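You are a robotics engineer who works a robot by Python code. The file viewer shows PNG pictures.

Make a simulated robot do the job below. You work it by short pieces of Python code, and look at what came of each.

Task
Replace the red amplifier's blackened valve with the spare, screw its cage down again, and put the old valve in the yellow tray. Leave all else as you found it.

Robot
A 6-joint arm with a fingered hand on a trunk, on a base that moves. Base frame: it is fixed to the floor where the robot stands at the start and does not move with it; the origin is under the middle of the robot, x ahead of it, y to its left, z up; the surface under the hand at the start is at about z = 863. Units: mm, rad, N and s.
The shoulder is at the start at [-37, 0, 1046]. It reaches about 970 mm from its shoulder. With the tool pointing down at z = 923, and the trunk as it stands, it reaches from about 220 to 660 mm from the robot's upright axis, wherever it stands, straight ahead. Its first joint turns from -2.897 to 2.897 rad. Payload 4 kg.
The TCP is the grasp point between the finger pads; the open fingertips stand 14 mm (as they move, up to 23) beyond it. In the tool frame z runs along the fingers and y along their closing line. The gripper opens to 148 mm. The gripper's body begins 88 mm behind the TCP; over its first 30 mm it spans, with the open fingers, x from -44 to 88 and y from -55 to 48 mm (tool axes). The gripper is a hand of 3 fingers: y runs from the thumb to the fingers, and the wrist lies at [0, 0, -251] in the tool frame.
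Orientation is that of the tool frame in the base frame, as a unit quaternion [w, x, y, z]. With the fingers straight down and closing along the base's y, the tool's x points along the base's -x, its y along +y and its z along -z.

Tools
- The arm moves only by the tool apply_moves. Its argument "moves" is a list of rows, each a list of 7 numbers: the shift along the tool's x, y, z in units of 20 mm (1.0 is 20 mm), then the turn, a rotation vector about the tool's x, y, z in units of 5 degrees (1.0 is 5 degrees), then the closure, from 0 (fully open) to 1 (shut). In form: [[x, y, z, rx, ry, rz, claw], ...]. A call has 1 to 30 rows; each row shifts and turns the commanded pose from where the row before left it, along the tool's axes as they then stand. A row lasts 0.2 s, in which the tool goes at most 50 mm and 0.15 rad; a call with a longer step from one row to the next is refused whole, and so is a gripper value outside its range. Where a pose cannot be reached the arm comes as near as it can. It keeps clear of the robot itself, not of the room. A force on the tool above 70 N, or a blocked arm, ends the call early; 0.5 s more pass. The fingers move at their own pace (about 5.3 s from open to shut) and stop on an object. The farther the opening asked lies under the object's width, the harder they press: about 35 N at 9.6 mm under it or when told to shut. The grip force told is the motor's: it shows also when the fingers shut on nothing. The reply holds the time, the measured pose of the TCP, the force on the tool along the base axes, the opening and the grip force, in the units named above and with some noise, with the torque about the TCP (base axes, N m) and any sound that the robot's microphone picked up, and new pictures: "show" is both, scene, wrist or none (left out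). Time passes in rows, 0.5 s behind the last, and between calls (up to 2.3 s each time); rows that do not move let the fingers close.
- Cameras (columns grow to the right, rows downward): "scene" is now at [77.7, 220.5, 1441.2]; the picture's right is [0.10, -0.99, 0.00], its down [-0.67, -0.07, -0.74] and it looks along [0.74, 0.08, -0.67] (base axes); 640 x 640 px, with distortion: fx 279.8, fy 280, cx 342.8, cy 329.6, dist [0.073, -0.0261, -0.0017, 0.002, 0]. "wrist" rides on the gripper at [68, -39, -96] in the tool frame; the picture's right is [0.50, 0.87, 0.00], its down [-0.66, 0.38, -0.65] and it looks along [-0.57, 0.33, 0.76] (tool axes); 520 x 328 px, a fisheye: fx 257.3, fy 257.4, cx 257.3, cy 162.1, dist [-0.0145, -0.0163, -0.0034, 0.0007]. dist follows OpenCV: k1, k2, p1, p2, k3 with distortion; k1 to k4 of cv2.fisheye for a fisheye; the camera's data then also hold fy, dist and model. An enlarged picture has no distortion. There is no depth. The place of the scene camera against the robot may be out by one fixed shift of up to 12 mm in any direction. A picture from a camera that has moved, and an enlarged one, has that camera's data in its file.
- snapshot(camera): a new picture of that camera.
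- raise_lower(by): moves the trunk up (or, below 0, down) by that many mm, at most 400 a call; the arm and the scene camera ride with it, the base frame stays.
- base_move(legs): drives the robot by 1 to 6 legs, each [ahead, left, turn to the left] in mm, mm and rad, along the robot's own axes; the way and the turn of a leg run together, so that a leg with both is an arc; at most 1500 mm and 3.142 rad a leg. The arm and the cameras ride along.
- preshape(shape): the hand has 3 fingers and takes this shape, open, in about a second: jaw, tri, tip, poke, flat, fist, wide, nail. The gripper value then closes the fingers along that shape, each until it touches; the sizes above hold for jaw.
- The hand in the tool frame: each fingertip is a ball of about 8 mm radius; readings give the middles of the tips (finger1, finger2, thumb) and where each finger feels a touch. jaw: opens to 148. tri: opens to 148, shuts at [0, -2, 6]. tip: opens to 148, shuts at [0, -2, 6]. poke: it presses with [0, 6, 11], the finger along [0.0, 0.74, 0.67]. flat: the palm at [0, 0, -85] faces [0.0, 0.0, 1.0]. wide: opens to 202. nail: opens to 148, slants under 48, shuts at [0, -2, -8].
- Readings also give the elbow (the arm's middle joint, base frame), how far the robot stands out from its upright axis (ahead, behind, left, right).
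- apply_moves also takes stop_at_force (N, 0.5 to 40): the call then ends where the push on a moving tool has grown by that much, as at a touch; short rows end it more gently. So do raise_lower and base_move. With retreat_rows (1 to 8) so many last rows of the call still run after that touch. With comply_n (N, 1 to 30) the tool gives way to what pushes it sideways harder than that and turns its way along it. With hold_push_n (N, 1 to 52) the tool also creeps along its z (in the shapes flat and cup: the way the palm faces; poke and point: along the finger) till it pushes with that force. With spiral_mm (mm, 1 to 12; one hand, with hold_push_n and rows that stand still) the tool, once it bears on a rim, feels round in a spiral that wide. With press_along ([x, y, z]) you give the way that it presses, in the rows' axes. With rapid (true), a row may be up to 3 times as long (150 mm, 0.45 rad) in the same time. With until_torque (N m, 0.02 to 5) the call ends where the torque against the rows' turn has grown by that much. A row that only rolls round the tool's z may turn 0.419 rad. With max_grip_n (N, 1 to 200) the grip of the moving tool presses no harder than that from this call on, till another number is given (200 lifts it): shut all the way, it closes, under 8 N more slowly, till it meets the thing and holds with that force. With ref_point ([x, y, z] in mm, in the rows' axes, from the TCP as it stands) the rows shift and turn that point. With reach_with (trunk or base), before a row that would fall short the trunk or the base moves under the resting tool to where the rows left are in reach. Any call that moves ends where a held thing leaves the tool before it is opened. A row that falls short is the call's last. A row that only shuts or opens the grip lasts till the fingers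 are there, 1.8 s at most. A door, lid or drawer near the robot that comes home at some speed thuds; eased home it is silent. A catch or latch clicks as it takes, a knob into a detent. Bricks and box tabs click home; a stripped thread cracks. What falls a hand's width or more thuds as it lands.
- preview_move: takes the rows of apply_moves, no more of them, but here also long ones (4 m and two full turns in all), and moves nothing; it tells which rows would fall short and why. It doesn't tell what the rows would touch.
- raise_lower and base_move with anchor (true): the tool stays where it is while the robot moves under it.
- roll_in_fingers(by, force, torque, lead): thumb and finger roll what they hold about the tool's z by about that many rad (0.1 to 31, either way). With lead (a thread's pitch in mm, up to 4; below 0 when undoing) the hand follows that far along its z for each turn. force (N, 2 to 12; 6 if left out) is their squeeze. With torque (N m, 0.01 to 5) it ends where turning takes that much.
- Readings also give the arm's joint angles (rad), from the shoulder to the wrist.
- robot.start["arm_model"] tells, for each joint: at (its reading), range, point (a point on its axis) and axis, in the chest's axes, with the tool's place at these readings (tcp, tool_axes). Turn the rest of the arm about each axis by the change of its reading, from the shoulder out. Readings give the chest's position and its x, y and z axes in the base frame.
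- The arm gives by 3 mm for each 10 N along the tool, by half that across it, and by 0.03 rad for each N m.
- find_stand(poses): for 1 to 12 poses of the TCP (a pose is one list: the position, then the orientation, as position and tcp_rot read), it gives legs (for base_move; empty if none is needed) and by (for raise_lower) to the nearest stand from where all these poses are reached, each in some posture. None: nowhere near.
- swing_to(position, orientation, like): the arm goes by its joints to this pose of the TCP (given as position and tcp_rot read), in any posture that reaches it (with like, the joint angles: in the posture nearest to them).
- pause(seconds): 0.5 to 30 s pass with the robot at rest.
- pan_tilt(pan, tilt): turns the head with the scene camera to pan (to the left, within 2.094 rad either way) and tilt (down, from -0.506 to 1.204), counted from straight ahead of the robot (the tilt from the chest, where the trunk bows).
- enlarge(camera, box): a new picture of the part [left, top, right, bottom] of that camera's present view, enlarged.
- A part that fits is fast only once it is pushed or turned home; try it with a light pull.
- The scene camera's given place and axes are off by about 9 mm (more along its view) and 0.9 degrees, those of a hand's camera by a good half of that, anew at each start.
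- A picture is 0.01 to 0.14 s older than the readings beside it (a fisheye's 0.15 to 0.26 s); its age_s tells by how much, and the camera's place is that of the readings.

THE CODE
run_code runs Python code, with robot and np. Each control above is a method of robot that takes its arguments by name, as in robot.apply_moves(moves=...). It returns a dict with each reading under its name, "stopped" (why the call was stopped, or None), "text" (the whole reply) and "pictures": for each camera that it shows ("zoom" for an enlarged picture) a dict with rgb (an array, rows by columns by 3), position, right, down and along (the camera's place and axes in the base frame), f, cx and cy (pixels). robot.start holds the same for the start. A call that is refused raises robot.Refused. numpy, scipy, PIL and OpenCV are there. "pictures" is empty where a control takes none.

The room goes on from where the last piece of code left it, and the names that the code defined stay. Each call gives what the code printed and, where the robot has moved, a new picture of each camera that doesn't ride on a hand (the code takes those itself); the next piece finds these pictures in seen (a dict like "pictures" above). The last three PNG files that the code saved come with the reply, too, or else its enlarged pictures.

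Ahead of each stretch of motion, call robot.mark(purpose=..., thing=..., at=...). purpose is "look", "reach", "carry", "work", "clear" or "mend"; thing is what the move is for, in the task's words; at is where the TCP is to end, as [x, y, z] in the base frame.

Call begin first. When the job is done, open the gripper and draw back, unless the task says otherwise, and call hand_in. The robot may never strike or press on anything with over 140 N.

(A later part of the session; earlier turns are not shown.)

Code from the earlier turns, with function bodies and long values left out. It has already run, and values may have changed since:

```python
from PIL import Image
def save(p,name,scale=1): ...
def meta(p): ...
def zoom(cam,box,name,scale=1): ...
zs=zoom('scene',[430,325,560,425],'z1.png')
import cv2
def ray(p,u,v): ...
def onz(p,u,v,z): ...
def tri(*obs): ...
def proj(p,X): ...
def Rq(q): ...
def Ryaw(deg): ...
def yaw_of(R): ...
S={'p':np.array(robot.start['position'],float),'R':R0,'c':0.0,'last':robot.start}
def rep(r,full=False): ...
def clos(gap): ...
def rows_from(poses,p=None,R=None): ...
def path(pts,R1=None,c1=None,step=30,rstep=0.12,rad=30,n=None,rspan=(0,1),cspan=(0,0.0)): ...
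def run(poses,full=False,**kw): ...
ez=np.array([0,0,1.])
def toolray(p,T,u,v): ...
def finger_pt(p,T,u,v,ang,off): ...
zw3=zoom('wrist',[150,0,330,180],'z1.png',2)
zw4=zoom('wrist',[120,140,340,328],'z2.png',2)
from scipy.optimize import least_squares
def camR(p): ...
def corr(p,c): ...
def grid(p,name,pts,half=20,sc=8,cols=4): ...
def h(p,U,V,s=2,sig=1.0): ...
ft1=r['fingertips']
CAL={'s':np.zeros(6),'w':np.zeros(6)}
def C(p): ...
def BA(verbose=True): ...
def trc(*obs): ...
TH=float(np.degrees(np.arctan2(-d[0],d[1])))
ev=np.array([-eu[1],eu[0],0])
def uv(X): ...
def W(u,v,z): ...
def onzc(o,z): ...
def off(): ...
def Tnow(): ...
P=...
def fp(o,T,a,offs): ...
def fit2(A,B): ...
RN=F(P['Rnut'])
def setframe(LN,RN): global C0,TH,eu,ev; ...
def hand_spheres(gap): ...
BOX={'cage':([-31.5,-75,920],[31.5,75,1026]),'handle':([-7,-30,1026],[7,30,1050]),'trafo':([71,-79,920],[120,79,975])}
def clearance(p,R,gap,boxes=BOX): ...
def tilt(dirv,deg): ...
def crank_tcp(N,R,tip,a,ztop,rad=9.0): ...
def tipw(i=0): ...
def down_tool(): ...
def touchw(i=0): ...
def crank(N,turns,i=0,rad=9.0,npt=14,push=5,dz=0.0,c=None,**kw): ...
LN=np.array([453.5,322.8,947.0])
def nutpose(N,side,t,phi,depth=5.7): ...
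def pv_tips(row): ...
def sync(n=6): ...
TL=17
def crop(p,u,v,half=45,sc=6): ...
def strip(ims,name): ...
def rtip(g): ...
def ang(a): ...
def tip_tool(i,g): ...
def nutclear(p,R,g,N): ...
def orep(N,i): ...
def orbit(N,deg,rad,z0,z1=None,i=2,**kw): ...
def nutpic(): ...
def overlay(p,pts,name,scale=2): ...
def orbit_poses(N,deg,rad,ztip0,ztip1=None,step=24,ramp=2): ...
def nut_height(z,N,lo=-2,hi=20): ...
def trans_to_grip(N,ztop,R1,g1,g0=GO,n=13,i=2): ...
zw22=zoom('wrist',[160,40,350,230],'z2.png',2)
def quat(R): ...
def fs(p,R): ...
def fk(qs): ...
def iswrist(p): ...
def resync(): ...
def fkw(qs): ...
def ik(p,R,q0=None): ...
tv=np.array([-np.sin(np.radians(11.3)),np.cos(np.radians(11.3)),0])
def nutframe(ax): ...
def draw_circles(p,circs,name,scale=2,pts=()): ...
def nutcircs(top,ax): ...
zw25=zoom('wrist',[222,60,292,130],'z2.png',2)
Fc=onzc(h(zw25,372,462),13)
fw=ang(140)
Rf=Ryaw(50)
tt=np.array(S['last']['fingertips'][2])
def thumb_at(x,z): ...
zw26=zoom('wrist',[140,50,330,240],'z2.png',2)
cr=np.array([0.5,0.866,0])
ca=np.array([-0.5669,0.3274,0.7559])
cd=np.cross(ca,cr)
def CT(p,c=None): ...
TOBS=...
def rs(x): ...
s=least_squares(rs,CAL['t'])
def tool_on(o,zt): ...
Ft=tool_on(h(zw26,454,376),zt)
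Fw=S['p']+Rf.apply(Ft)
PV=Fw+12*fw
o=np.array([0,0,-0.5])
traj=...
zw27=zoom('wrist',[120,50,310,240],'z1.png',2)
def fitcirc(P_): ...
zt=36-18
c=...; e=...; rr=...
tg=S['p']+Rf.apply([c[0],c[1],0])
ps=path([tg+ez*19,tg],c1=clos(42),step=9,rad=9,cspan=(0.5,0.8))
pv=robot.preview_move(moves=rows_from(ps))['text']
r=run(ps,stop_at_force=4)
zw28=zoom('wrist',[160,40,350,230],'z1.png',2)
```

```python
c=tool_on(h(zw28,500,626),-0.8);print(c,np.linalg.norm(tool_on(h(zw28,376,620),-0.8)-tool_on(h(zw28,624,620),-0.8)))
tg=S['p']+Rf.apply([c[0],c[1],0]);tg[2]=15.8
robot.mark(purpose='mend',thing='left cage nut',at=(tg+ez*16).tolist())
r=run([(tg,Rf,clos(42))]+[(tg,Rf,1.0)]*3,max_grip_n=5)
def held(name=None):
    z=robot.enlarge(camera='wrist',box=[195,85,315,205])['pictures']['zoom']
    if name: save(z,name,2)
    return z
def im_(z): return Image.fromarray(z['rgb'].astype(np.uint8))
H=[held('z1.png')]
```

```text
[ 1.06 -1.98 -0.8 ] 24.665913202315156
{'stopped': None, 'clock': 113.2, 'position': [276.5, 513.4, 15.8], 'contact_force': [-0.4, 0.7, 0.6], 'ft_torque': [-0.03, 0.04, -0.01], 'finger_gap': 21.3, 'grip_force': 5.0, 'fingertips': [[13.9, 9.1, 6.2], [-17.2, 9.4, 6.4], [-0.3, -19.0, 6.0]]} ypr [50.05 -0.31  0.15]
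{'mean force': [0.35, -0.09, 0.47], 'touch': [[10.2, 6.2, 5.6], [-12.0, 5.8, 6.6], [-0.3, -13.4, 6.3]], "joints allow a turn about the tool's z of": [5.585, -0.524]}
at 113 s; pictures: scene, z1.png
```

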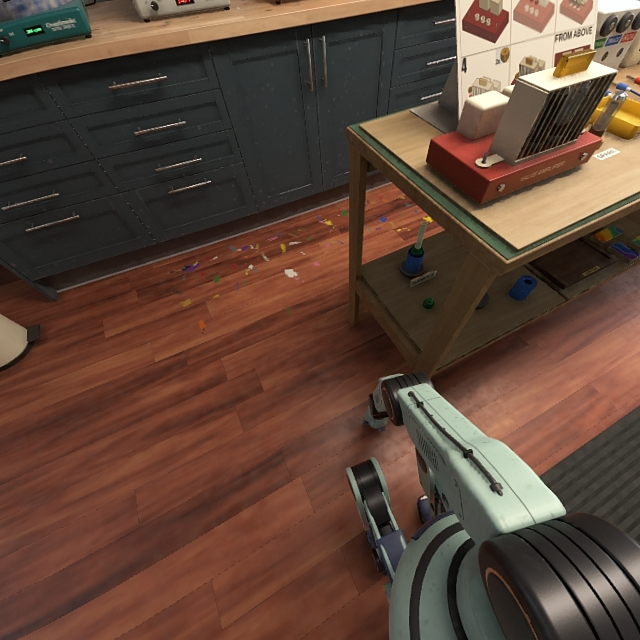

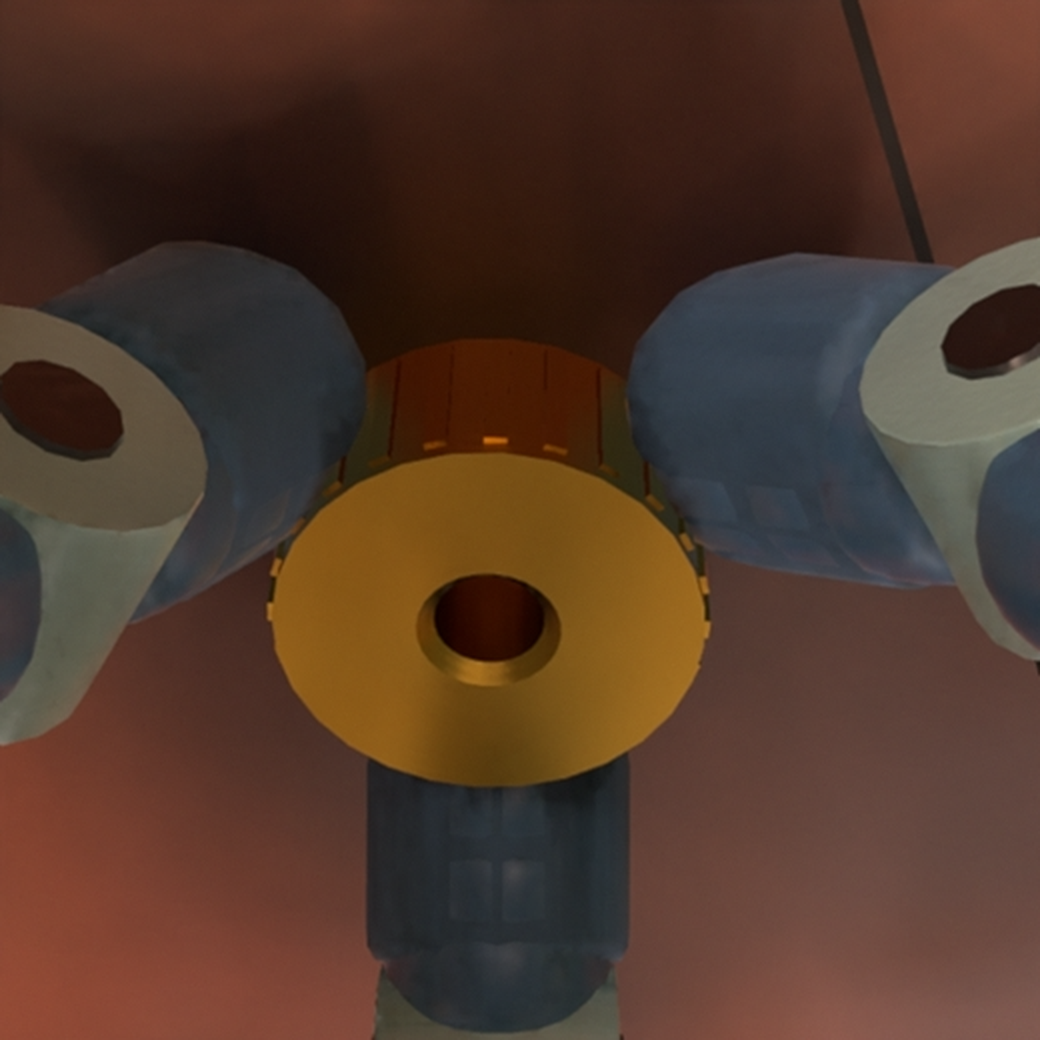

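```python
p0=S['p'].copy()
ps=path([p0+ez*24,[262,640,62]],step=14,rad=20)
pv=robot.preview_move(moves=rows_from(ps))['text'];print(len(ps),pv)
assert pv.startswith('every')
robot.mark(purpose='mend',thing='left cage nut',at=[262,640,62])
r=run(ps);print(r['joint angles'])
H.append(held());strip([im_(z) for z in H[-2:]],'z1.png')
```

```text
14 every row is in reach
fingertips at the last pose, as now bent (base frame): [[246.0, 635.0, 56.0], [267.0, 659.0, 56.0], [277.0, 628.0, 56.0]]
{'stopped': None, 'clock': 116.4, 'position': [262.3, 641.1, 63.7], 'contact_force': [-0.2, 0.8, -0.9], 'ft_torque': [0.0, -0.01, 0.0], 'finger_gap': 21.0, 'grip_force': 5.4, 'fingertips': [[13.9, 9.1, 6.2], [-17.2, 9.4, 6.4], [-0.3, -19.0, 6.0]]} ypr [50.05 -0.21  0.1 ]
{'touch': [[10.0, 6.4, 5.5], [-12.0, 7.8, 6.4], [0.3, -13.0, 5.7]], "joints allow a turn about the tool's z of": [4.538, -1.92]}
[-0.204, 1.772, 0.0, 1.086, -0.857, 0.065, -1.386]
at 116 s; pictures: scene, z1.png
```

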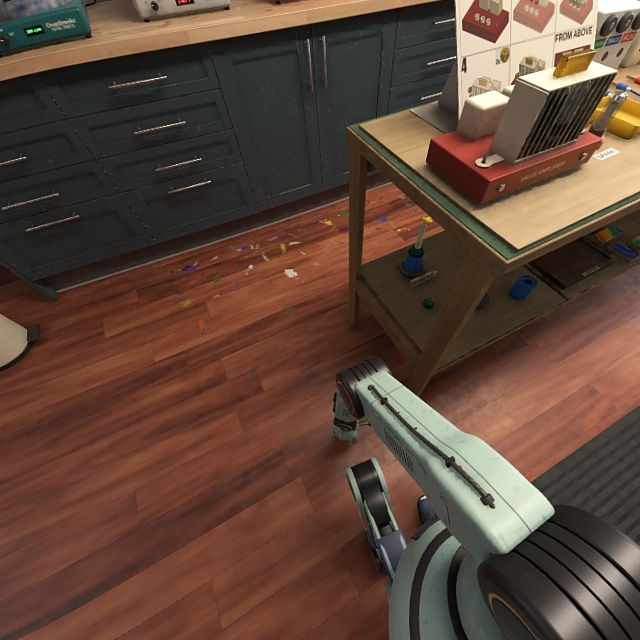

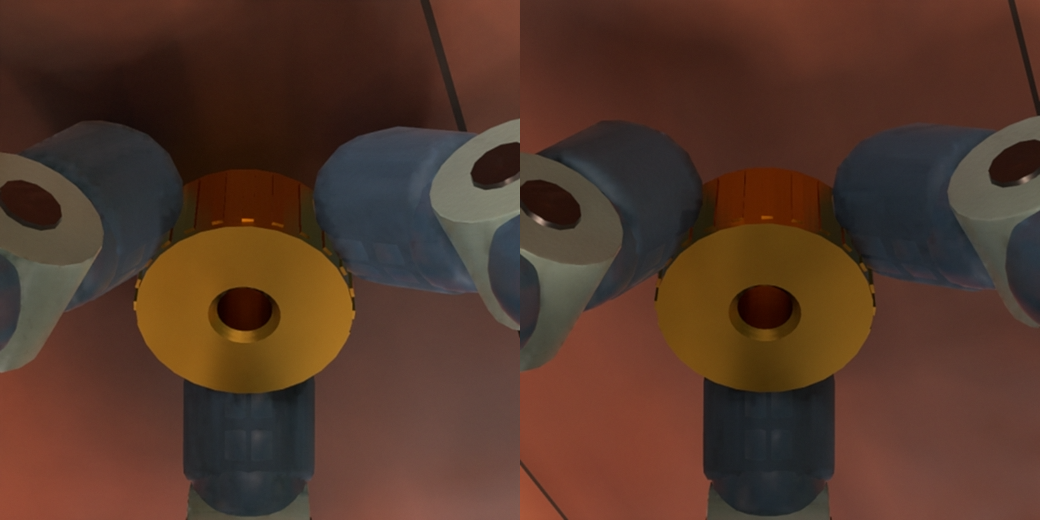

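```python
def held_shift(a,b):
    A=cv2.cvtColor(a['rgb'].astype(np.uint8),cv2.COLOR_RGB2GRAY)[275:355,200:290];B=cv2.cvtColor(b['rgb'].astype(np.uint8),cv2.COLOR_RGB2GRAY)
    m=cv2.matchTemplate(B,A,cv2.TM_CCOEFF_NORMED);_,v,_,l=cv2.minMaxLoc(m);return l[0]-200,l[1]-275,round(v,2)
qa=np.array(S['last']['joint angles']);tg=np.array([254,660,780.]);qb,e=ik(tg,Ryaw(0),[-0.3,0,0,1.9,-0.1,1,-1.2]);print(qb,e)
ps=[];n=42
for k in range(1,n+1):
    t=k/n;s=0.3*t+0.7*(3*t*t-2*t**3);q=qa+(qb-qa)*s;q[4]=qa[4]+(qb[4]-qa[4])*(1-(1-s)**4);q[6]=(qa[4]+qa[6])*(1-s)+(qb[4]+qb[6])*s-q[4]
    P_,Q=fkw(q);ps.append((P_[-1],Q,1.0))
    if k%6==0: print(k,P_[-1],round((P_[3]-[272,355,0])@tv),yaw_of(Q))
ps[-1]=(tg,Ryaw(0),1.0)
pv=robot.preview_move(moves=rows_from(ps[:14]+ps[15::2]))['text'];print(pv);assert pv.startswith('every')
robot.mark(purpose='mend',thing='left cage nut',at=tg.tolist())
for seg in (ps[:16],ps[16:]):
    r=run(seg);H.append(held());sh=held_shift(H[1],H[-1]);print(sh)
    if r['stopped'] or np.hypot(*sh[:2])>10: break
strip([im_(z) for z in H[-3:]],'z1.png')
```

```text
[-0.38 -0.11  0.    2.13 -0.12  0.9  -1.13] 4.773968950831959e-06
6 [312.29 648.27 119.54] 267 [45.9  -0.68 -1.43]
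12 [373.12 668.11 229.57] 272 [38.74 -0.46 -1.94]
18 [407.97 691.18 378.11] 275 [29.93  0.15 -0.94]
24 [398.39 700.71 533.79] 271 [20.55  0.43 -0.01]
30 [351.28 691.64 661.77] 260 [11.56  0.33  0.17]
36 [293.16 673.6  743.31] 245 [4.23 0.13 0.06]
42 [254. 660. 780.] 235 [0. 0. 0.]
every row is in reach
fingertips at the last pose, as now bent (base frame): [[238.0, 669.0, 774.0], [270.0, 669.0, 774.0], [253.0, 641.0, 774.0]]
{'stopped': None, 'clock': 120.0, 'position': [402.4, 683.3, 326.0], 'contact_force': [0.3, -1.5, -1.1], 'ft_torque': [0.01, 0.02, -0.02], 'finger_gap': 21.2, 'grip_force': 4.8, 'fingertips': [[14.9, 8.7, 6.3], [-17.2, 9.4, 6.4], [-0.3, -19.0, 6.0]]} ypr [33.24 -0.13 -1.64]
{'touch': [[10.1, 5.3, 6.4], [-12.0, 6.3, 5.8], [-0.4, -12.7, 5.8]], "joints allow a turn about the tool's z of": [4.538, -1.396]}
(-4, 1, 0.9)
{'stopped': None, 'clock': 125.6, 'position': [253.8, 659.1, 780.6], 'contact_force': [-0.3, 0.0, -0.2], 'ft_torque': [-0.01, 0.03, 0.01], 'finger_gap': 22.0, 'grip_force': 4.8, 'fingertips': [[14.9, 8.7, 6.3], [-17.2, 9.4, 6.4], [-0.3, -19.0, 6.0]]} ypr [0.11 0.11 0.11]
{'touch': [[9.1, 5.3, 6.2], [-12.1, 6.3, 5.8], [-0.1, -12.2, 6.4]], "joints allow a turn about the tool's z of": [4.014, -1.745]}
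(-164, 27, 0.64)
at 126 s; pictures: scene, z1.png
```

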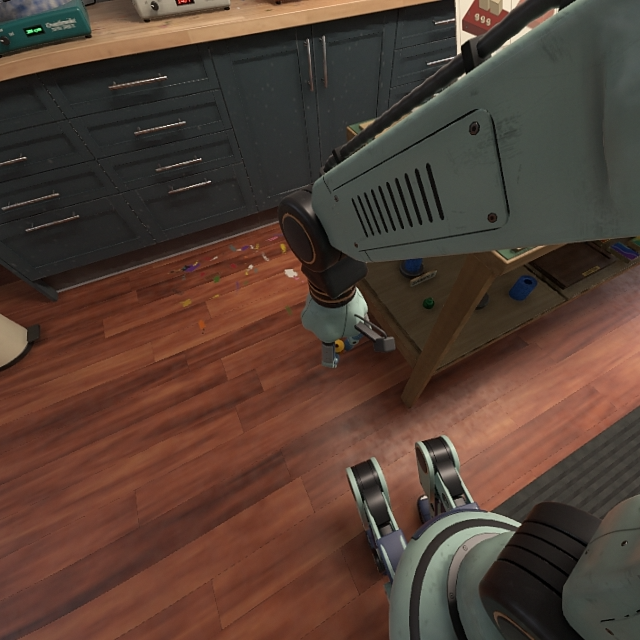

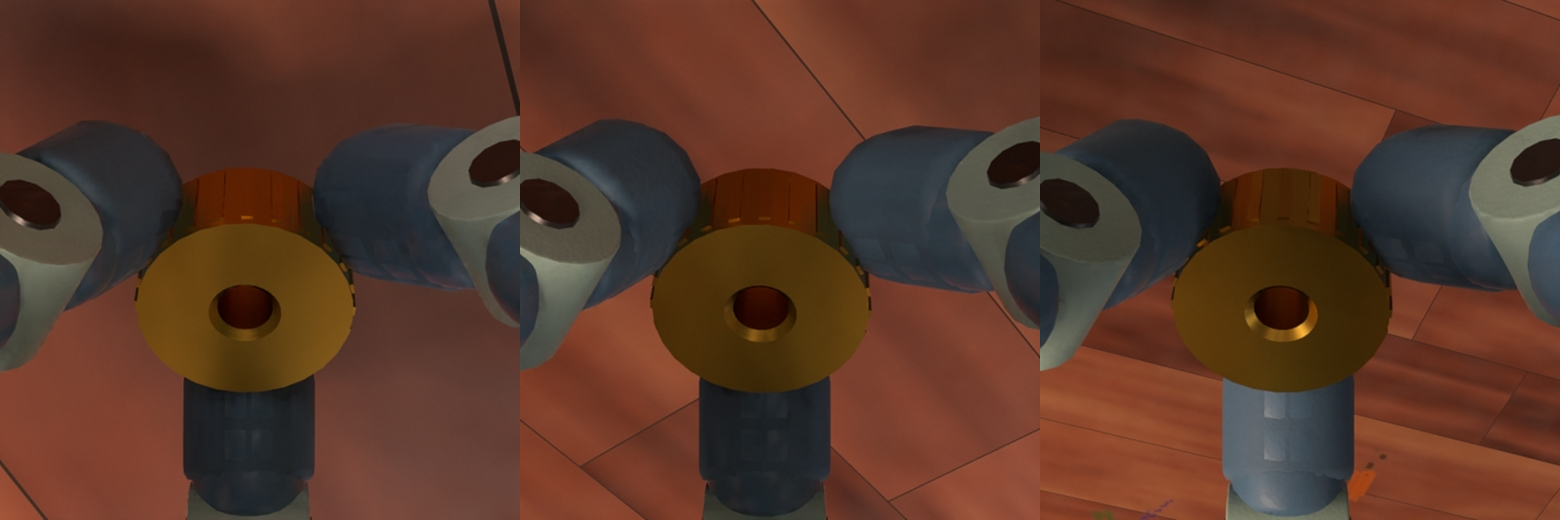

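```python
robot.mark(purpose='mend',thing='left cage nut',at=[345,222,978])
r=rep(robot.raise_lower(by=198));print(r['trunk travel left (down, up)'])
assert not r['stopped'] and r['position'][2]>960 and r['grip_force']>3
r=robot.pan_tilt(pan=0.103,tilt=0.735)
r=rep(robot.base_move(legs=[[88,-425,0]]),True)
H.append(held());strip([im_(z) for z in H[-2:]],'z1.png')
sc5=robot.snapshot(camera='scene')['pictures']['scene'];print(meta(sc5))
overlay(sc5,[LN,RN,P['shx'],P['shn'],P['green'],P['olive'],[290,334,868]],'z2.png')
```

```text
{'stopped': None, 'clock': 128.6, 'position': [252.3, 659.9, 977.5], 'contact_force': [-0.2, -0.7, -0.1], 'ft_torque': [0.03, 0.0, -0.02], 'finger_gap': 22.5, 'grip_force': 5.1, 'fingertips': [[14.7, 8.7, 7.0], [-17.2, 9.4, 6.4], [-0.4, -18.2, 5.3]]} ypr [ 0.23 -0.34  0.23]
{'touch': [[9.8, 6.5, 5.8], [-11.6, 6.9, 6.1], [-0.2, -13.0, 4.7]]}
[-198.0, 119.0]
clock: 134.0
position: [340.8, 230.8, 976.6]
tcp_rot: [0.004, -0.006, 1.0, 0.001]
contact_force: [0.4, -0.5, -0.9]
ft_torque: [0.02, -0.02, 0.01]
finger_gap: 22.0
grip_force: 3.8
shape: tip
fingertips: [[16.2, 8.9, 5.6], [-17.3, 9.1, 5.9], [-0.8, -18.8, 6.1]]
touch: [[9.9, 4.5, 6.4], [-11.5, 6.4, 6.5], [0.2, -13.0, 5.8]]
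joint angles: [-0.337, -0.005, 0.0, 2.065, -0.077, 0.908, -1.192]
elbow: [62.3, 117.7, 1407.3]
trunk travel left (down, up): [-198.0, 119.0]
robot x, y, heading: [-2.5, 107.6, 0.01]
stands out: [399.0, 309.0, 329.0, 260.0]
chest position: [-65.8, 105.7, 1052.0]
chest axes: [[0.9837, 0.0108, -0.1794], [-0.0108, 0.9999, 0.0005], [0.1794, 0.0014, 0.9838]]
head pan, tilt: [0.101, 0.737]
{'position': array([  75.6,  328.3, 1441.8]), 'right': array([ 0.11, -0.99, -0.  ]), 'down': array([-0.67, -0.07, -0.74]), 'along': array([ 0.74,  0.08, -0.67]), 'f': 279.8, 'cx': 342.8, 'cy': 329.6, 'fy': 280.0, 'dist': array([ 0.07, -0.03, -0.  ,  0.  ,  0.  ]), 'model': 'radial', 'age_s': 0.03}
at 134 s; pictures: scene, z1.png, z2.png
```

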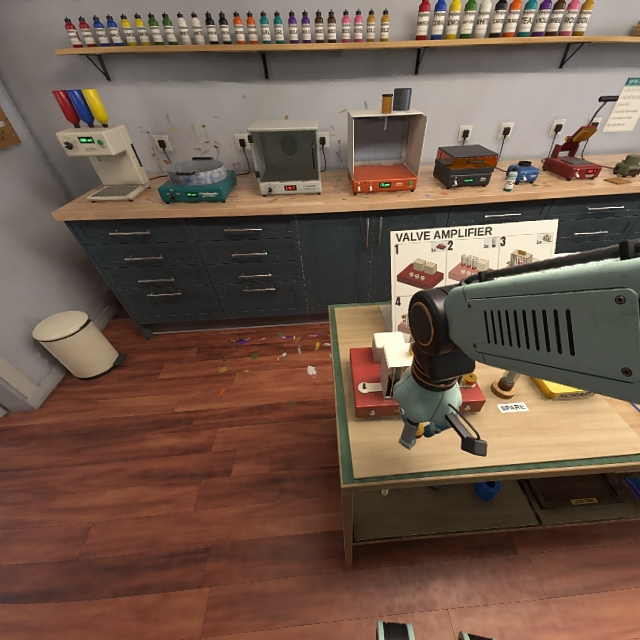

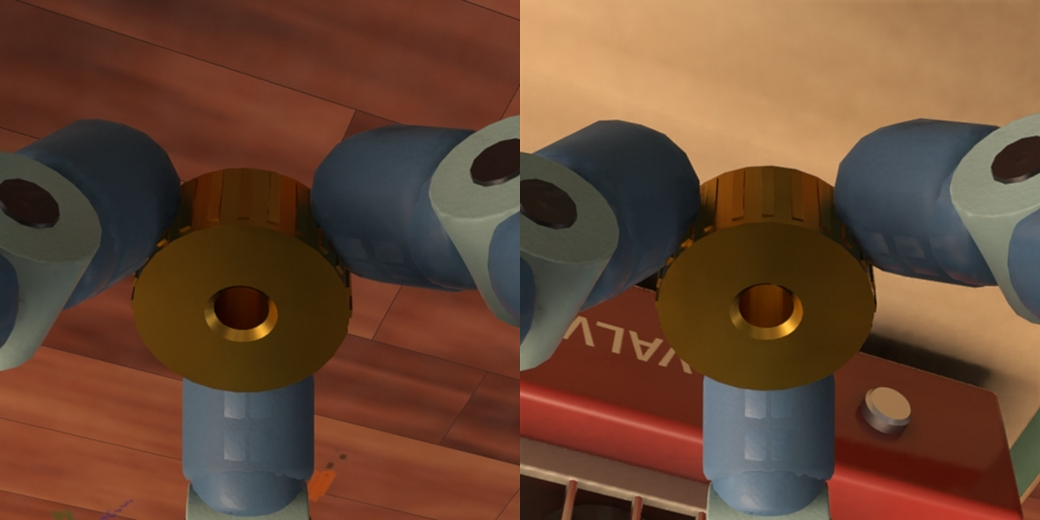

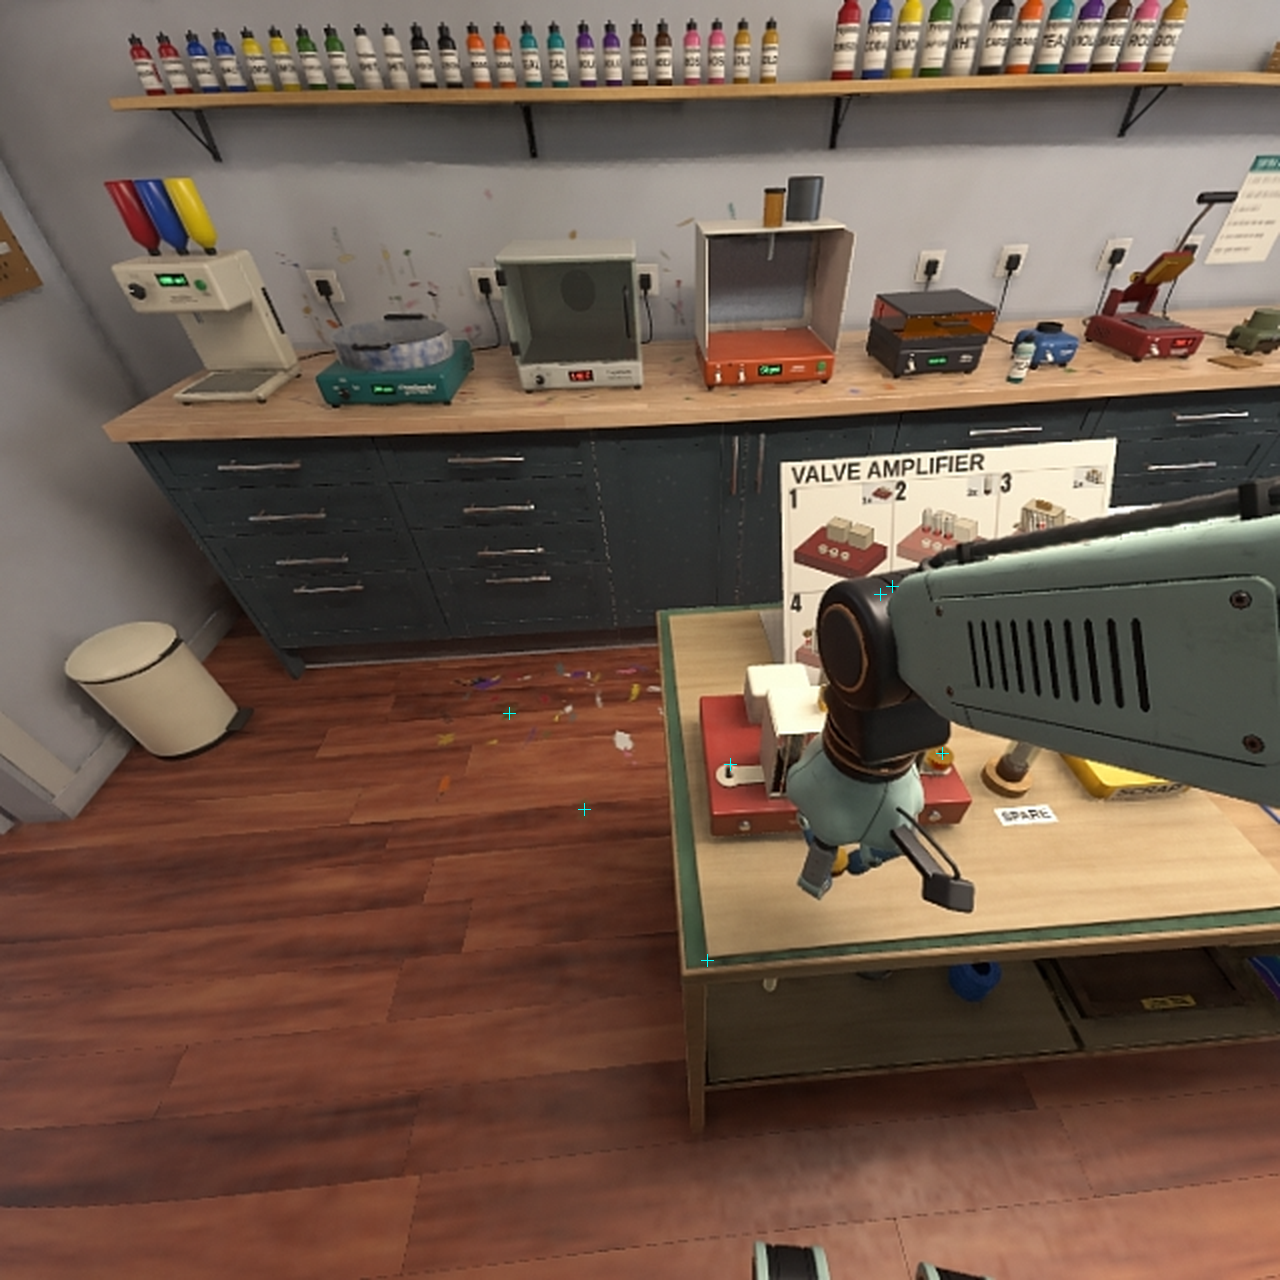

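```python
resync()
PA=W(-98,-235,897)
ps=path([W(-115,-100,950),PA+ez*22,PA],Ryaw(TH),step=20,rad=40)
cl=[clearance(q,Q,22) for q,Q,c in ps];print(len(ps),min(c['cage'] for c in cl),min(c['chassis'] for c in cl))
pv=robot.preview_move(moves=rows_from(ps+[(PA-ez*15,Ryaw(TH),1.0)]))['text'];print(pv);assert pv.startswith('every')
robot.mark(purpose='carry',thing='left cage nut',at=W(-98,-235,888).tolist())
r=run(ps)
if not r['stopped']:
    r=run([(PA-ez*d,S['R'],S['c']) for d in np.arange(1.5,14,1.2)],stop_at_force=2.0)
H.append(held());strip([im_(z) for z in H[-2:]],'z1.png')
u_,v_=proj(C(sc5),PA-ez*12);zoom('scene',[u_-30,v_-35,u_+30,v_+25],'z2.png')['f']
```

```text
resync err 1.533096564592839 dR [-0.02  0.06 -0.05]
[340.57 230.68 977.56] [340.8, 230.8, 976.6]
20 32.8 24.0
every row is in reach
fingertips at the last pose, as now bent (base frame): [[399.0, -30.0, 876.0], [431.0, -24.0, 876.0], [419.0, -55.0, 876.0]]
{'stopped': None, 'clock': 138.5, 'position': [416.1, -37.0, 895.4], 'contact_force': [-0.2, 0.5, -0.2], 'ft_torque': [-0.02, 0.02, -0.01], 'finger_gap': 21.3, 'grip_force': 3.0, 'fingertips': [[14.9, 8.9, 5.7], [-17.3, 9.1, 5.9], [-0.8, -18.8, 6.1]]} ypr [ 9.87 -0.02 -0.23]
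{'touch': [[10.1, 5.6, 5.2], [-12.9, 6.0, 6.0], [0.4, -12.2, 6.5]], "joints allow a turn about the tool's z of": [5.061, -0.873]}
{'stopped': "stopped in row 10: the force on the tool changed by as much as was asked; the commanded pose now lies on the row's line, as far along as the tool got", 'clock': 140.9, 'position': [416.1, -35.7, 887.2], 'contact_force': [-0.6, 0.5, 0.0], 'ft_torque': [0.03, -0.03, 0.01], 'finger_gap': 22.7, 'grip_force': 3.9, 'fingertips': [[14.9, 8.9, 5.7], [-17.4, 9.4, 5.5], [0.4, -19.1, 5.3]]} ypr [ 9.87 -0.02 -0.23]
{'touch': [[10.1, 5.6, 7.3], [-11.8, 6.5, 6.1], [0.2, -13.1, 4.9]], "joints allow a turn about the tool's z of": [5.061, -0.873], 'stopped in row 10': "the force on the tool changed by as much as was asked; the commanded pose now lies on the row's line, as far along as the tool got"}
STOPPED stopped in row 10: the force on the tool changed by as much as was asked; the commanded pose now lies on the row's line, as far along as the tool got
at 141 s; pictures: scene, z1.png, z2.png
```

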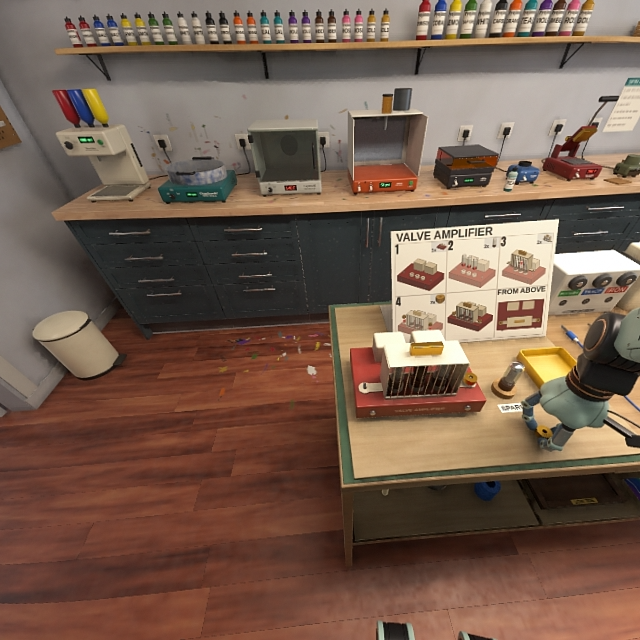

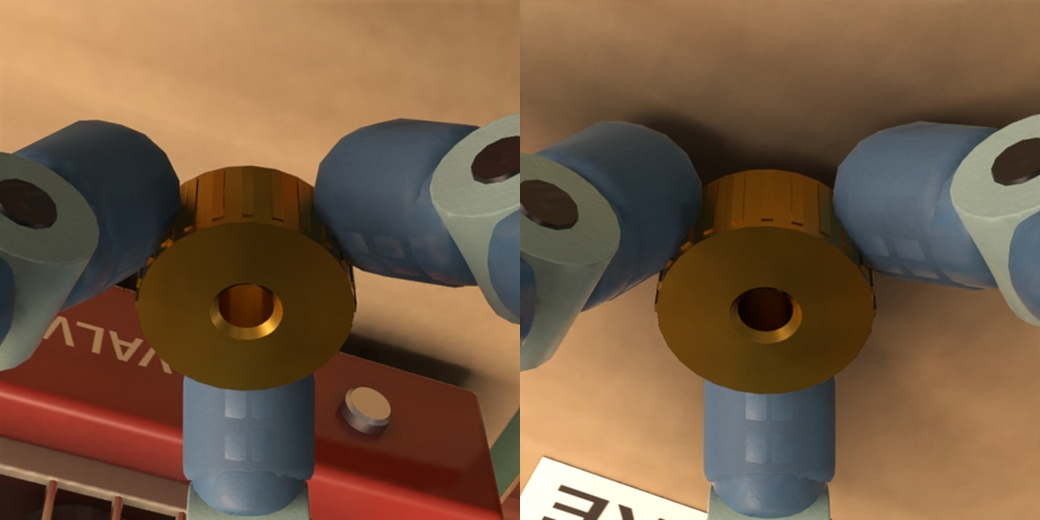

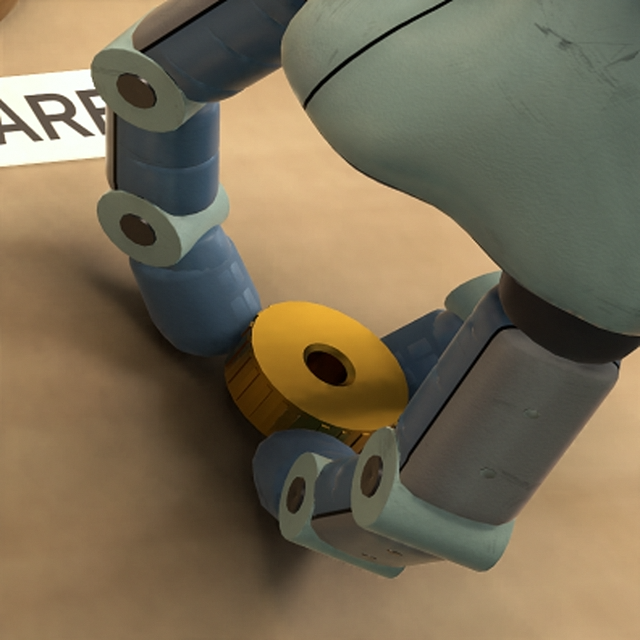

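```python
sync();NUT_A=S['p'].copy();ZB=871.0
zc3=zoom('scene',[345,315,495,430],'z1.png',2)
zs2=zoom('scene',[455,345,535,425],'z2.png',2)
zw29=zoom('wrist',[60,130,330,328],'z3.png',2);T29=(S['p'].copy(),S['R'])
print(proj(C(zs2),RN)*2,proj(C(zc3),LN-ez*1.8)*2)
```

```text
sync [415.98 -35.66 887.55] was [416.1 -35.7 887.2] meas [416.1, -35.7, 887.2]
[283.59 509.37] [176.86 730.97]
at 141 s; pictures: scene, z1.png, z2.png, z3.png
```

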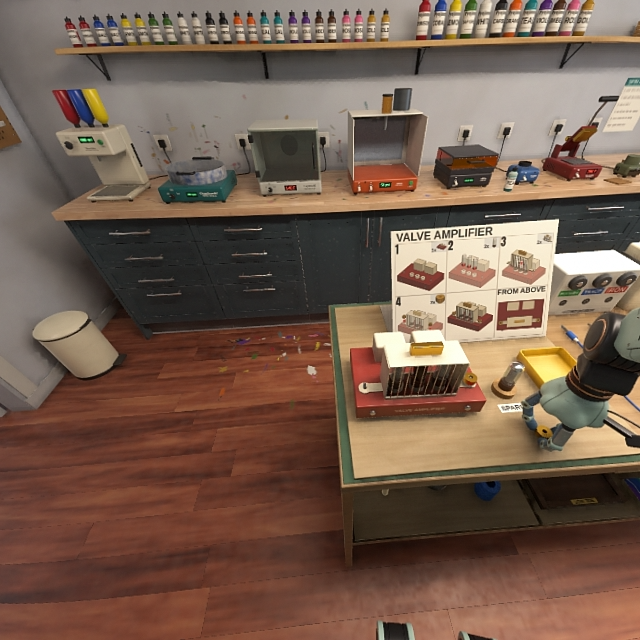

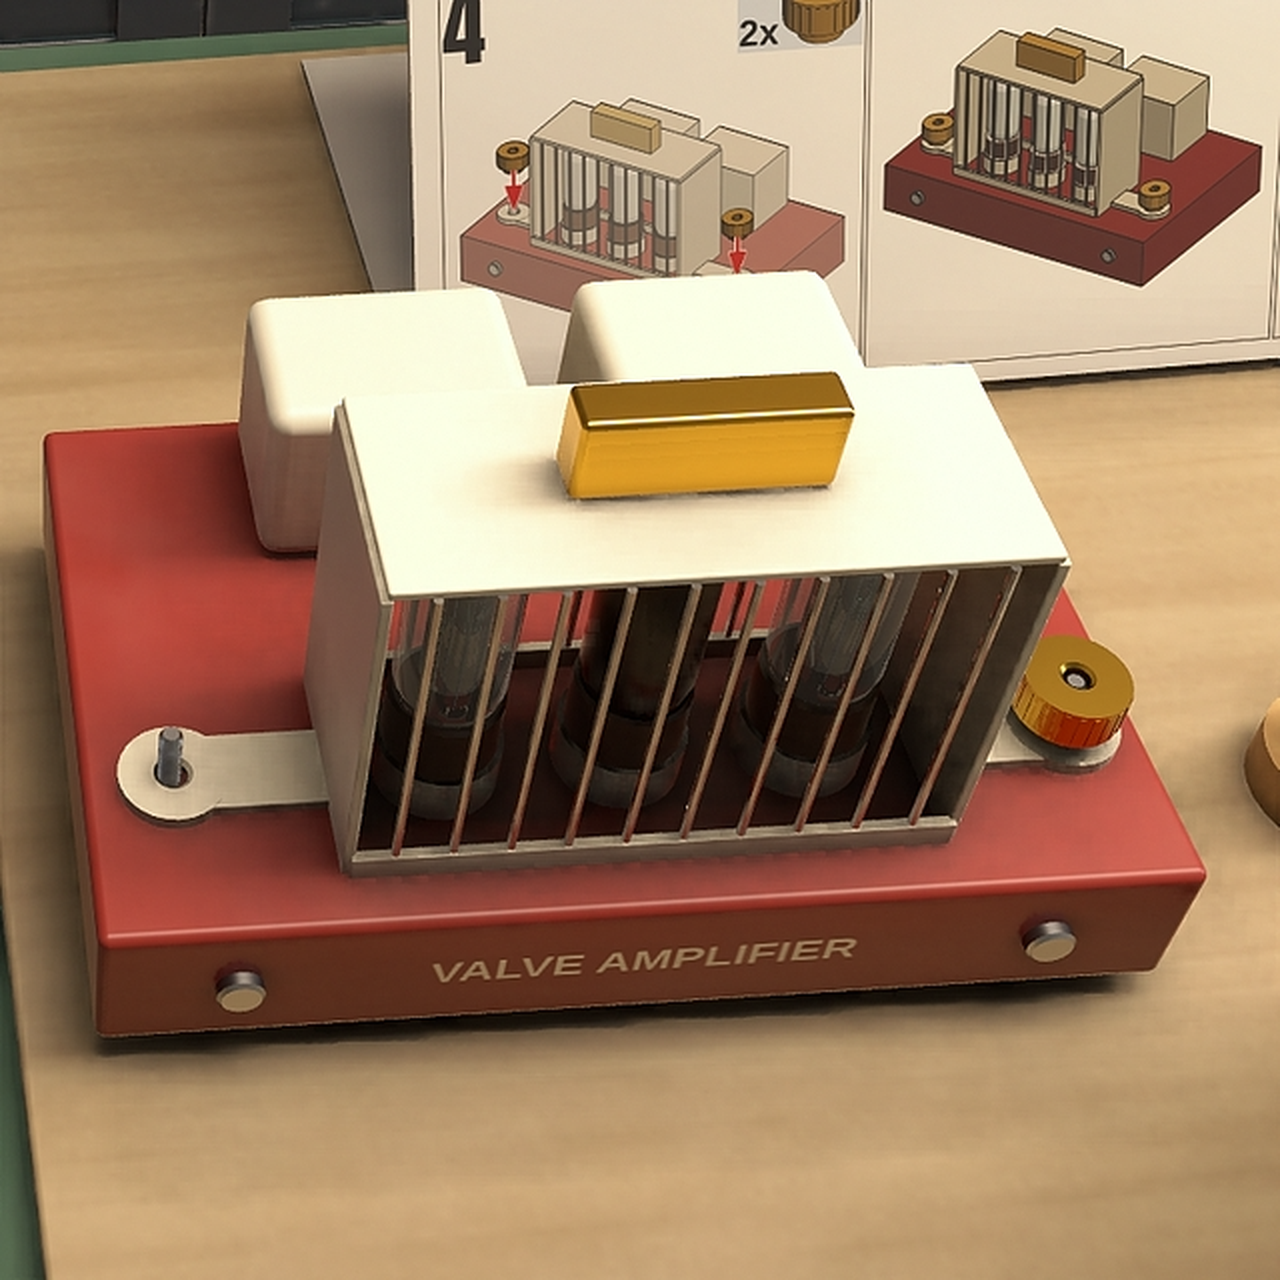

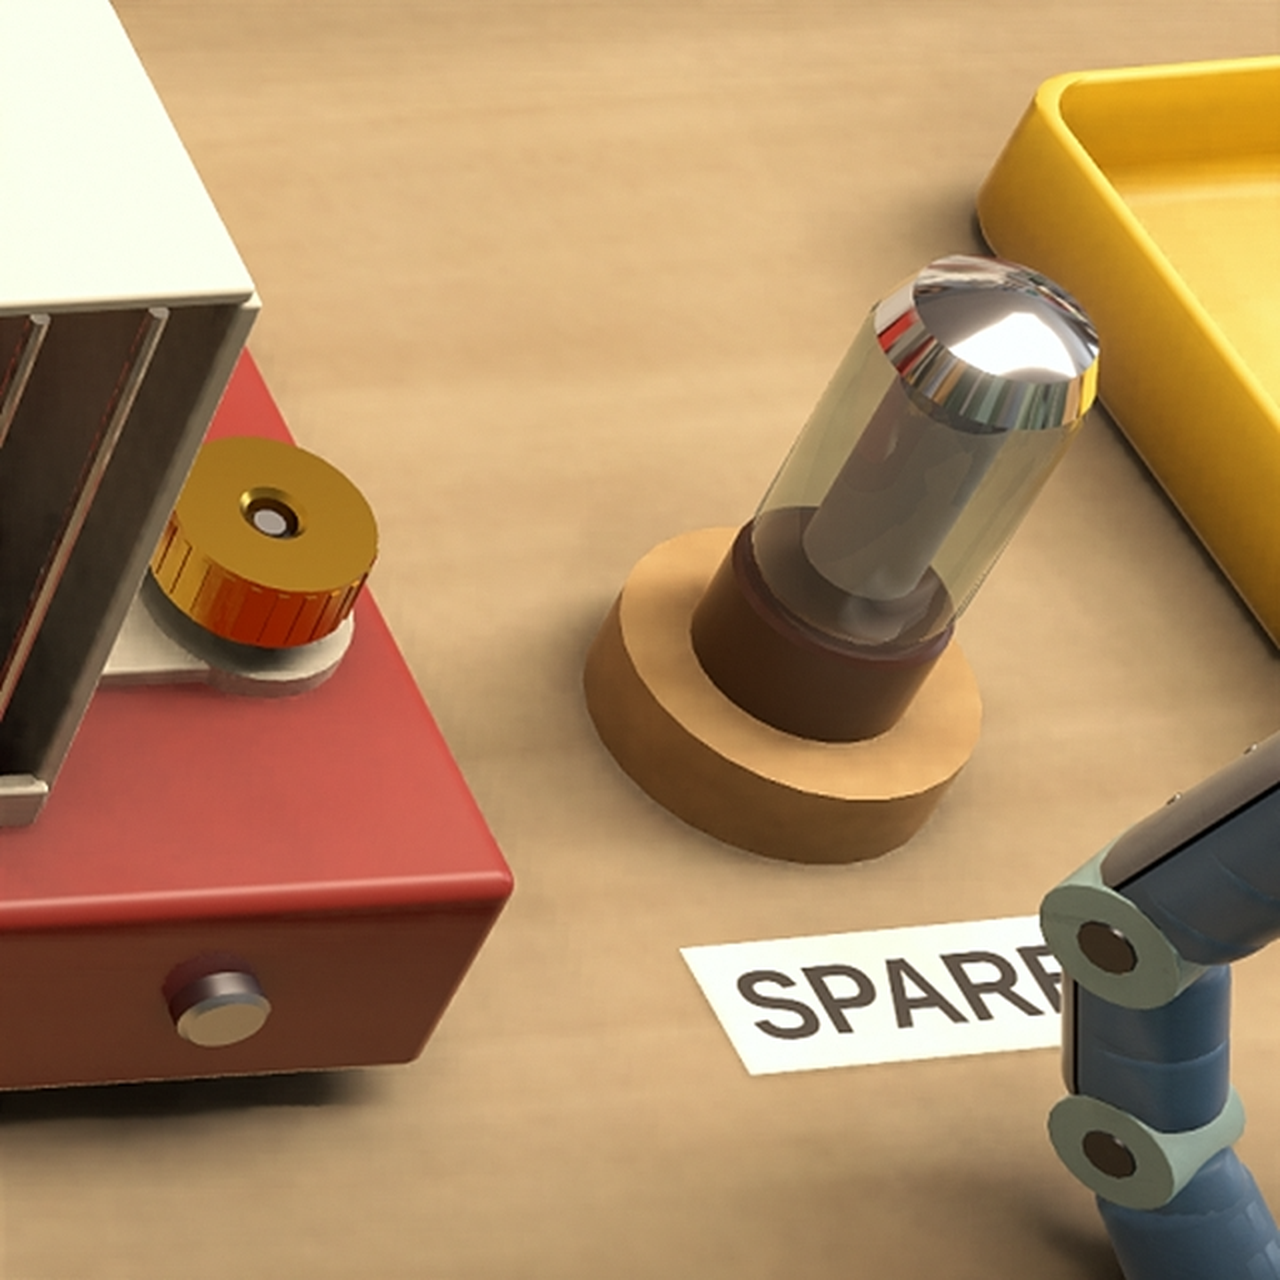

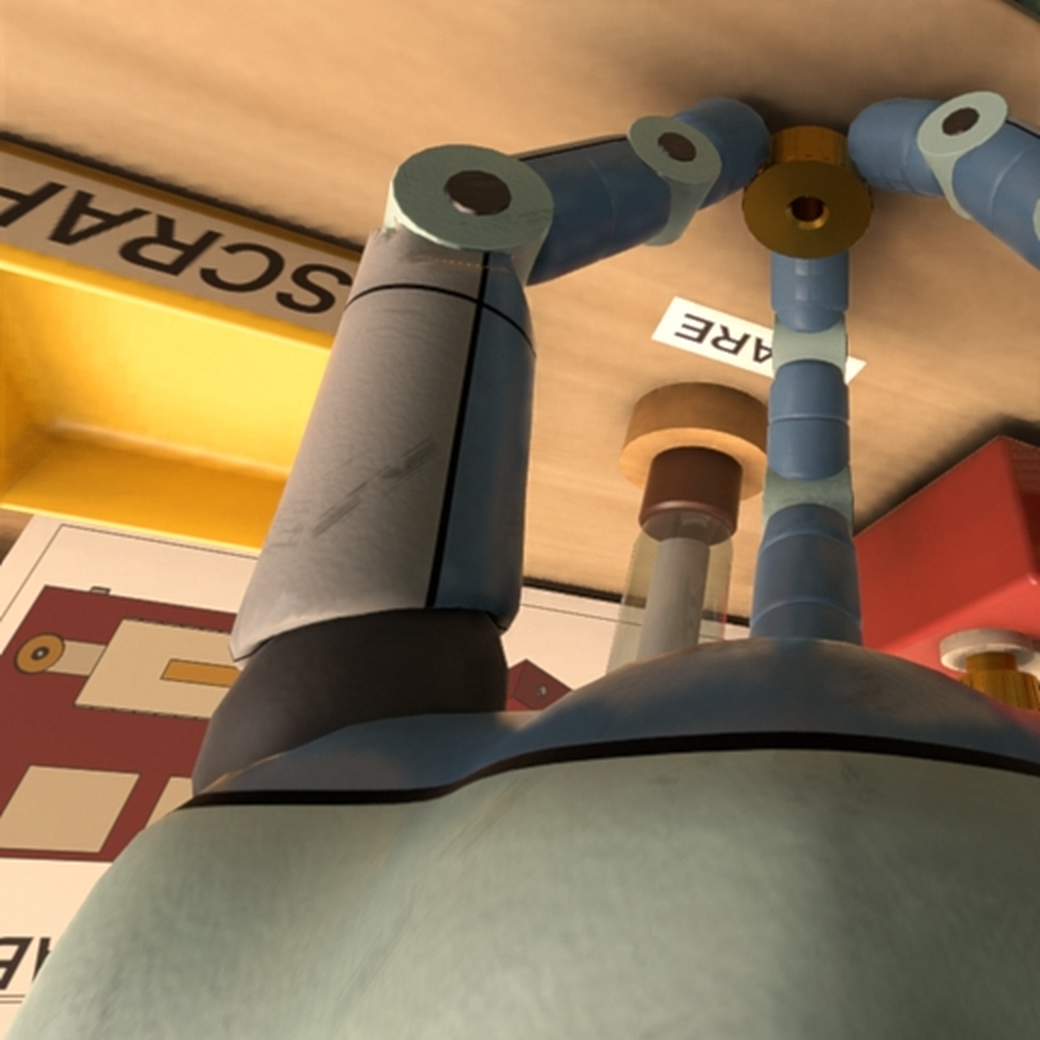

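```python
zA=zoom('scene',[u_-30,v_-35,u_+30,v_+25],'z2.png')
print('held nut by scene',onzc(h(zA,329,365,1),889.),'by hand',NUT_A+S['R'].apply(tool_on(h(H[-1],245.5,315,1),-1.5)))
print('Rnut',onzc(h(zs2,270,512),947),'Lstud',onzc(h(zc3,170,732),945.2))
cb=fitcirc([onzc(h(zs2,*U),ZB) for U in [(585,690),(640,781),(730,845),(820,864),(895,838)]]);print('holder base',cb)
for nm,Us,zs_ in [('holder top',[(620,610),(660,712),(750,775),(860,800),(950,775),(982,715),(720,528)],(883,885,887,889)),
  ('base bottom',[(693,630),(725,692),(780,730),(835,741),(885,728)],(885,887)),
  ('base top',[(733,555),(760,615),(820,652),(880,662),(935,652)],(900,903,906,909)),
  ('chrome edge',[(876,325),(905,383),(990,430),(1060,427),(1092,400)],(945,950,955,960)),
  ('cap edge',[(914,300),(945,350),(1040,381),(1098,350),(960,256)],(958,962,966,970))]:
    for z in zs_: print(nm,z,fitcirc([onzc(h(zs2,*U),z) for U in Us]))
def CW(p,T):
    q=CT(p);q['position']=T[0]+T[1].apply(q['position'])
    for k in ('right','down','along'): q[k]=T[1].apply(q[k])
    return q
def won(o,T,z): return onz(CW(o[0],T),o[1],o[2],z)
print('wrist holder base',fitcirc([won(h(zw29,*U),T29,ZB) for U in [(636,407),(660,388),(700,381),(740,386),(765,398)]]))
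print('label',won(h(zw29,866,362),T29,ZB),onzc(h(zs2,680,949),ZB))
print('tray',[uv(onzc(h(zs,*U,1),895)) for U in [(212,175),(408,158),(562,358),(335,383)]])
```

```text
held nut by scene [416.09 -33.39 889.  ] by hand [417.43 -35.24 889.05]
Rnut [490.6  103.84 947.  ] Lstud [453.14 324.55 945.2 ]
holder base (array([520.  ,   7.62]), 22.8, 0.69)
holder top 883 (array([523.32,   5.12]), 24.09, 0.47)
holder top 885 (array([521.74,   6.29]), 24.0, 0.46)
holder top 887 (array([520.15,   7.47]), 23.91, 0.46)
holder top 889 (array([518.57,   8.64]), 23.82, 0.46)
base bottom 885 (array([521.94,   6.  ]), 13.94, 0.19)
base bottom 887 (array([520.36,   7.17]), 13.89, 0.19)
base top 900 (array([524.54,   4.82]), 14.27, 0.55)
base top 903 (array([522.08,   6.64]), 14.19, 0.55)
base top 906 (array([519.62,   8.46]), 14.11, 0.54)
base top 909 (array([517.16,  10.28]), 14.02, 0.54)
chrome edge 945 (array([528.92,   0.99]), 13.44, 0.24)
chrome edge 950 (array([524.39,   4.34]), 13.3, 0.24)
chrome edge 955 (array([519.87,   7.69]), 13.16, 0.24)
chrome edge 960 (array([515.34,  11.04]), 13.02, 0.23)
cap edge 958 (array([524.18,   4.84]), 11.15, 0.41)
cap edge 962 (array([520.5 ,   7.56]), 11.05, 0.41)
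cap edge 966 (array([516.82,  10.28]), 10.96, 0.41)
cap edge 970 (array([513.14,  13.  ]), 10.86, 0.4)
wrist holder base (array([519.67,   6.81]), 24.68, 0.22)
label [461.86  22.79 871.  ] [480.63  28.98 871.  ]
tray [array([ 113.36, -294.29,  895.  ]), array([ 116.71, -398.62,  895.  ]), array([ -10.25, -403.76,  895.  ]), array([ -15.16, -296.69,  895.  ])]
at 141 s; pictures: z2.png
```

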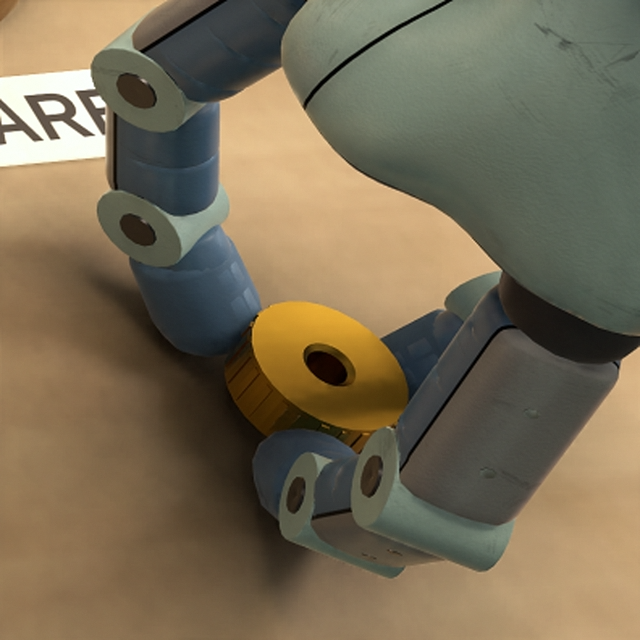

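```python
LN=np.array([454.0,323.2,947.]);RN=np.array([491.5,102.4,947.]);setframe(LN,RN)
SP=np.array([520.4,6.5,966.])
BOX['spare']=([uv(SP)[0]-13,uv(SP)[1]-13,880],[uv(SP)[0]+13,uv(SP)[1]+13,966])
def minclear(ps,gs=None,boxes=None):
    cl=[clearance(q,Q,148*(1-c) if gs is None else (gs if np.isscalar(gs) else gs[i]),BOX if boxes is None else boxes) for i,(q,Q,c) in enumerate(ps)]
    return {k:min(c[k] for c in cl) for k in cl[0]}
def okpv(ps):
    pv=robot.preview_move(moves=rows_from(ps))['text'];print(len(ps),pv.split('\n')[0]);assert pv.startswith('every')
robot.mark(purpose='clear',thing='left cage nut',at=(NUT_A+ez*40).tolist())
r=run([(NUT_A,S['R'],clos(38))]+[(NUT_A+ez*d,S['R'],clos(38)) for d in (4,13,26,40)])
zw30=zoom('wrist',[160,20,350,210],'z1.png',1);T30=(S['p'].copy(),S['R'])
pg,Rg=nutpose(RN,-1,TL,-18,4.0)
ps=path([W(-85,-215,1005),W(-12,-132,1005),pg+ez*30-ev*3,pg+ez*18],Rg,step=22,rad=30,rspan=(0.2,0.9))
print(minclear(ps),minclear([(pg,Rg,clos(38))]));okpv(ps+[(pg,Rg,0.7),(*nutpose(RN,-1,TL,22,4),0.7)])
```

```text
TH 9.638965760490343 C0 [472.75 212.8    0.  ] span 223.96180477929713
{'stopped': None, 'clock': 143.2, 'position': [415.9, -36.0, 929.8], 'contact_force': [0.3, -0.4, 0.1], 'ft_torque': [-0.01, -0.03, 0.0], 'finger_gap': 38.3, 'grip_force': 0.1, 'fingertips': [[23.9, 14.0, 6.1], [-23.5, 13.2, 6.8], [-0.2, -27.2, 6.3]]} ypr [ 9.87 -0.09  0.24]
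{"joints allow a turn about the tool's z of": [5.061, -0.873]}
{'cage': 1.9, 'handle': 57.3, 'trafo': 34.8, 'chassis': 20.1, 'spare': 30.7} {'cage': 1.9, 'handle': 60.8, 'trafo': 34.2, 'chassis': 2.2, 'spare': 22.6}
16 every row is in reach
at 143 s; pictures: scene, z1.png
```

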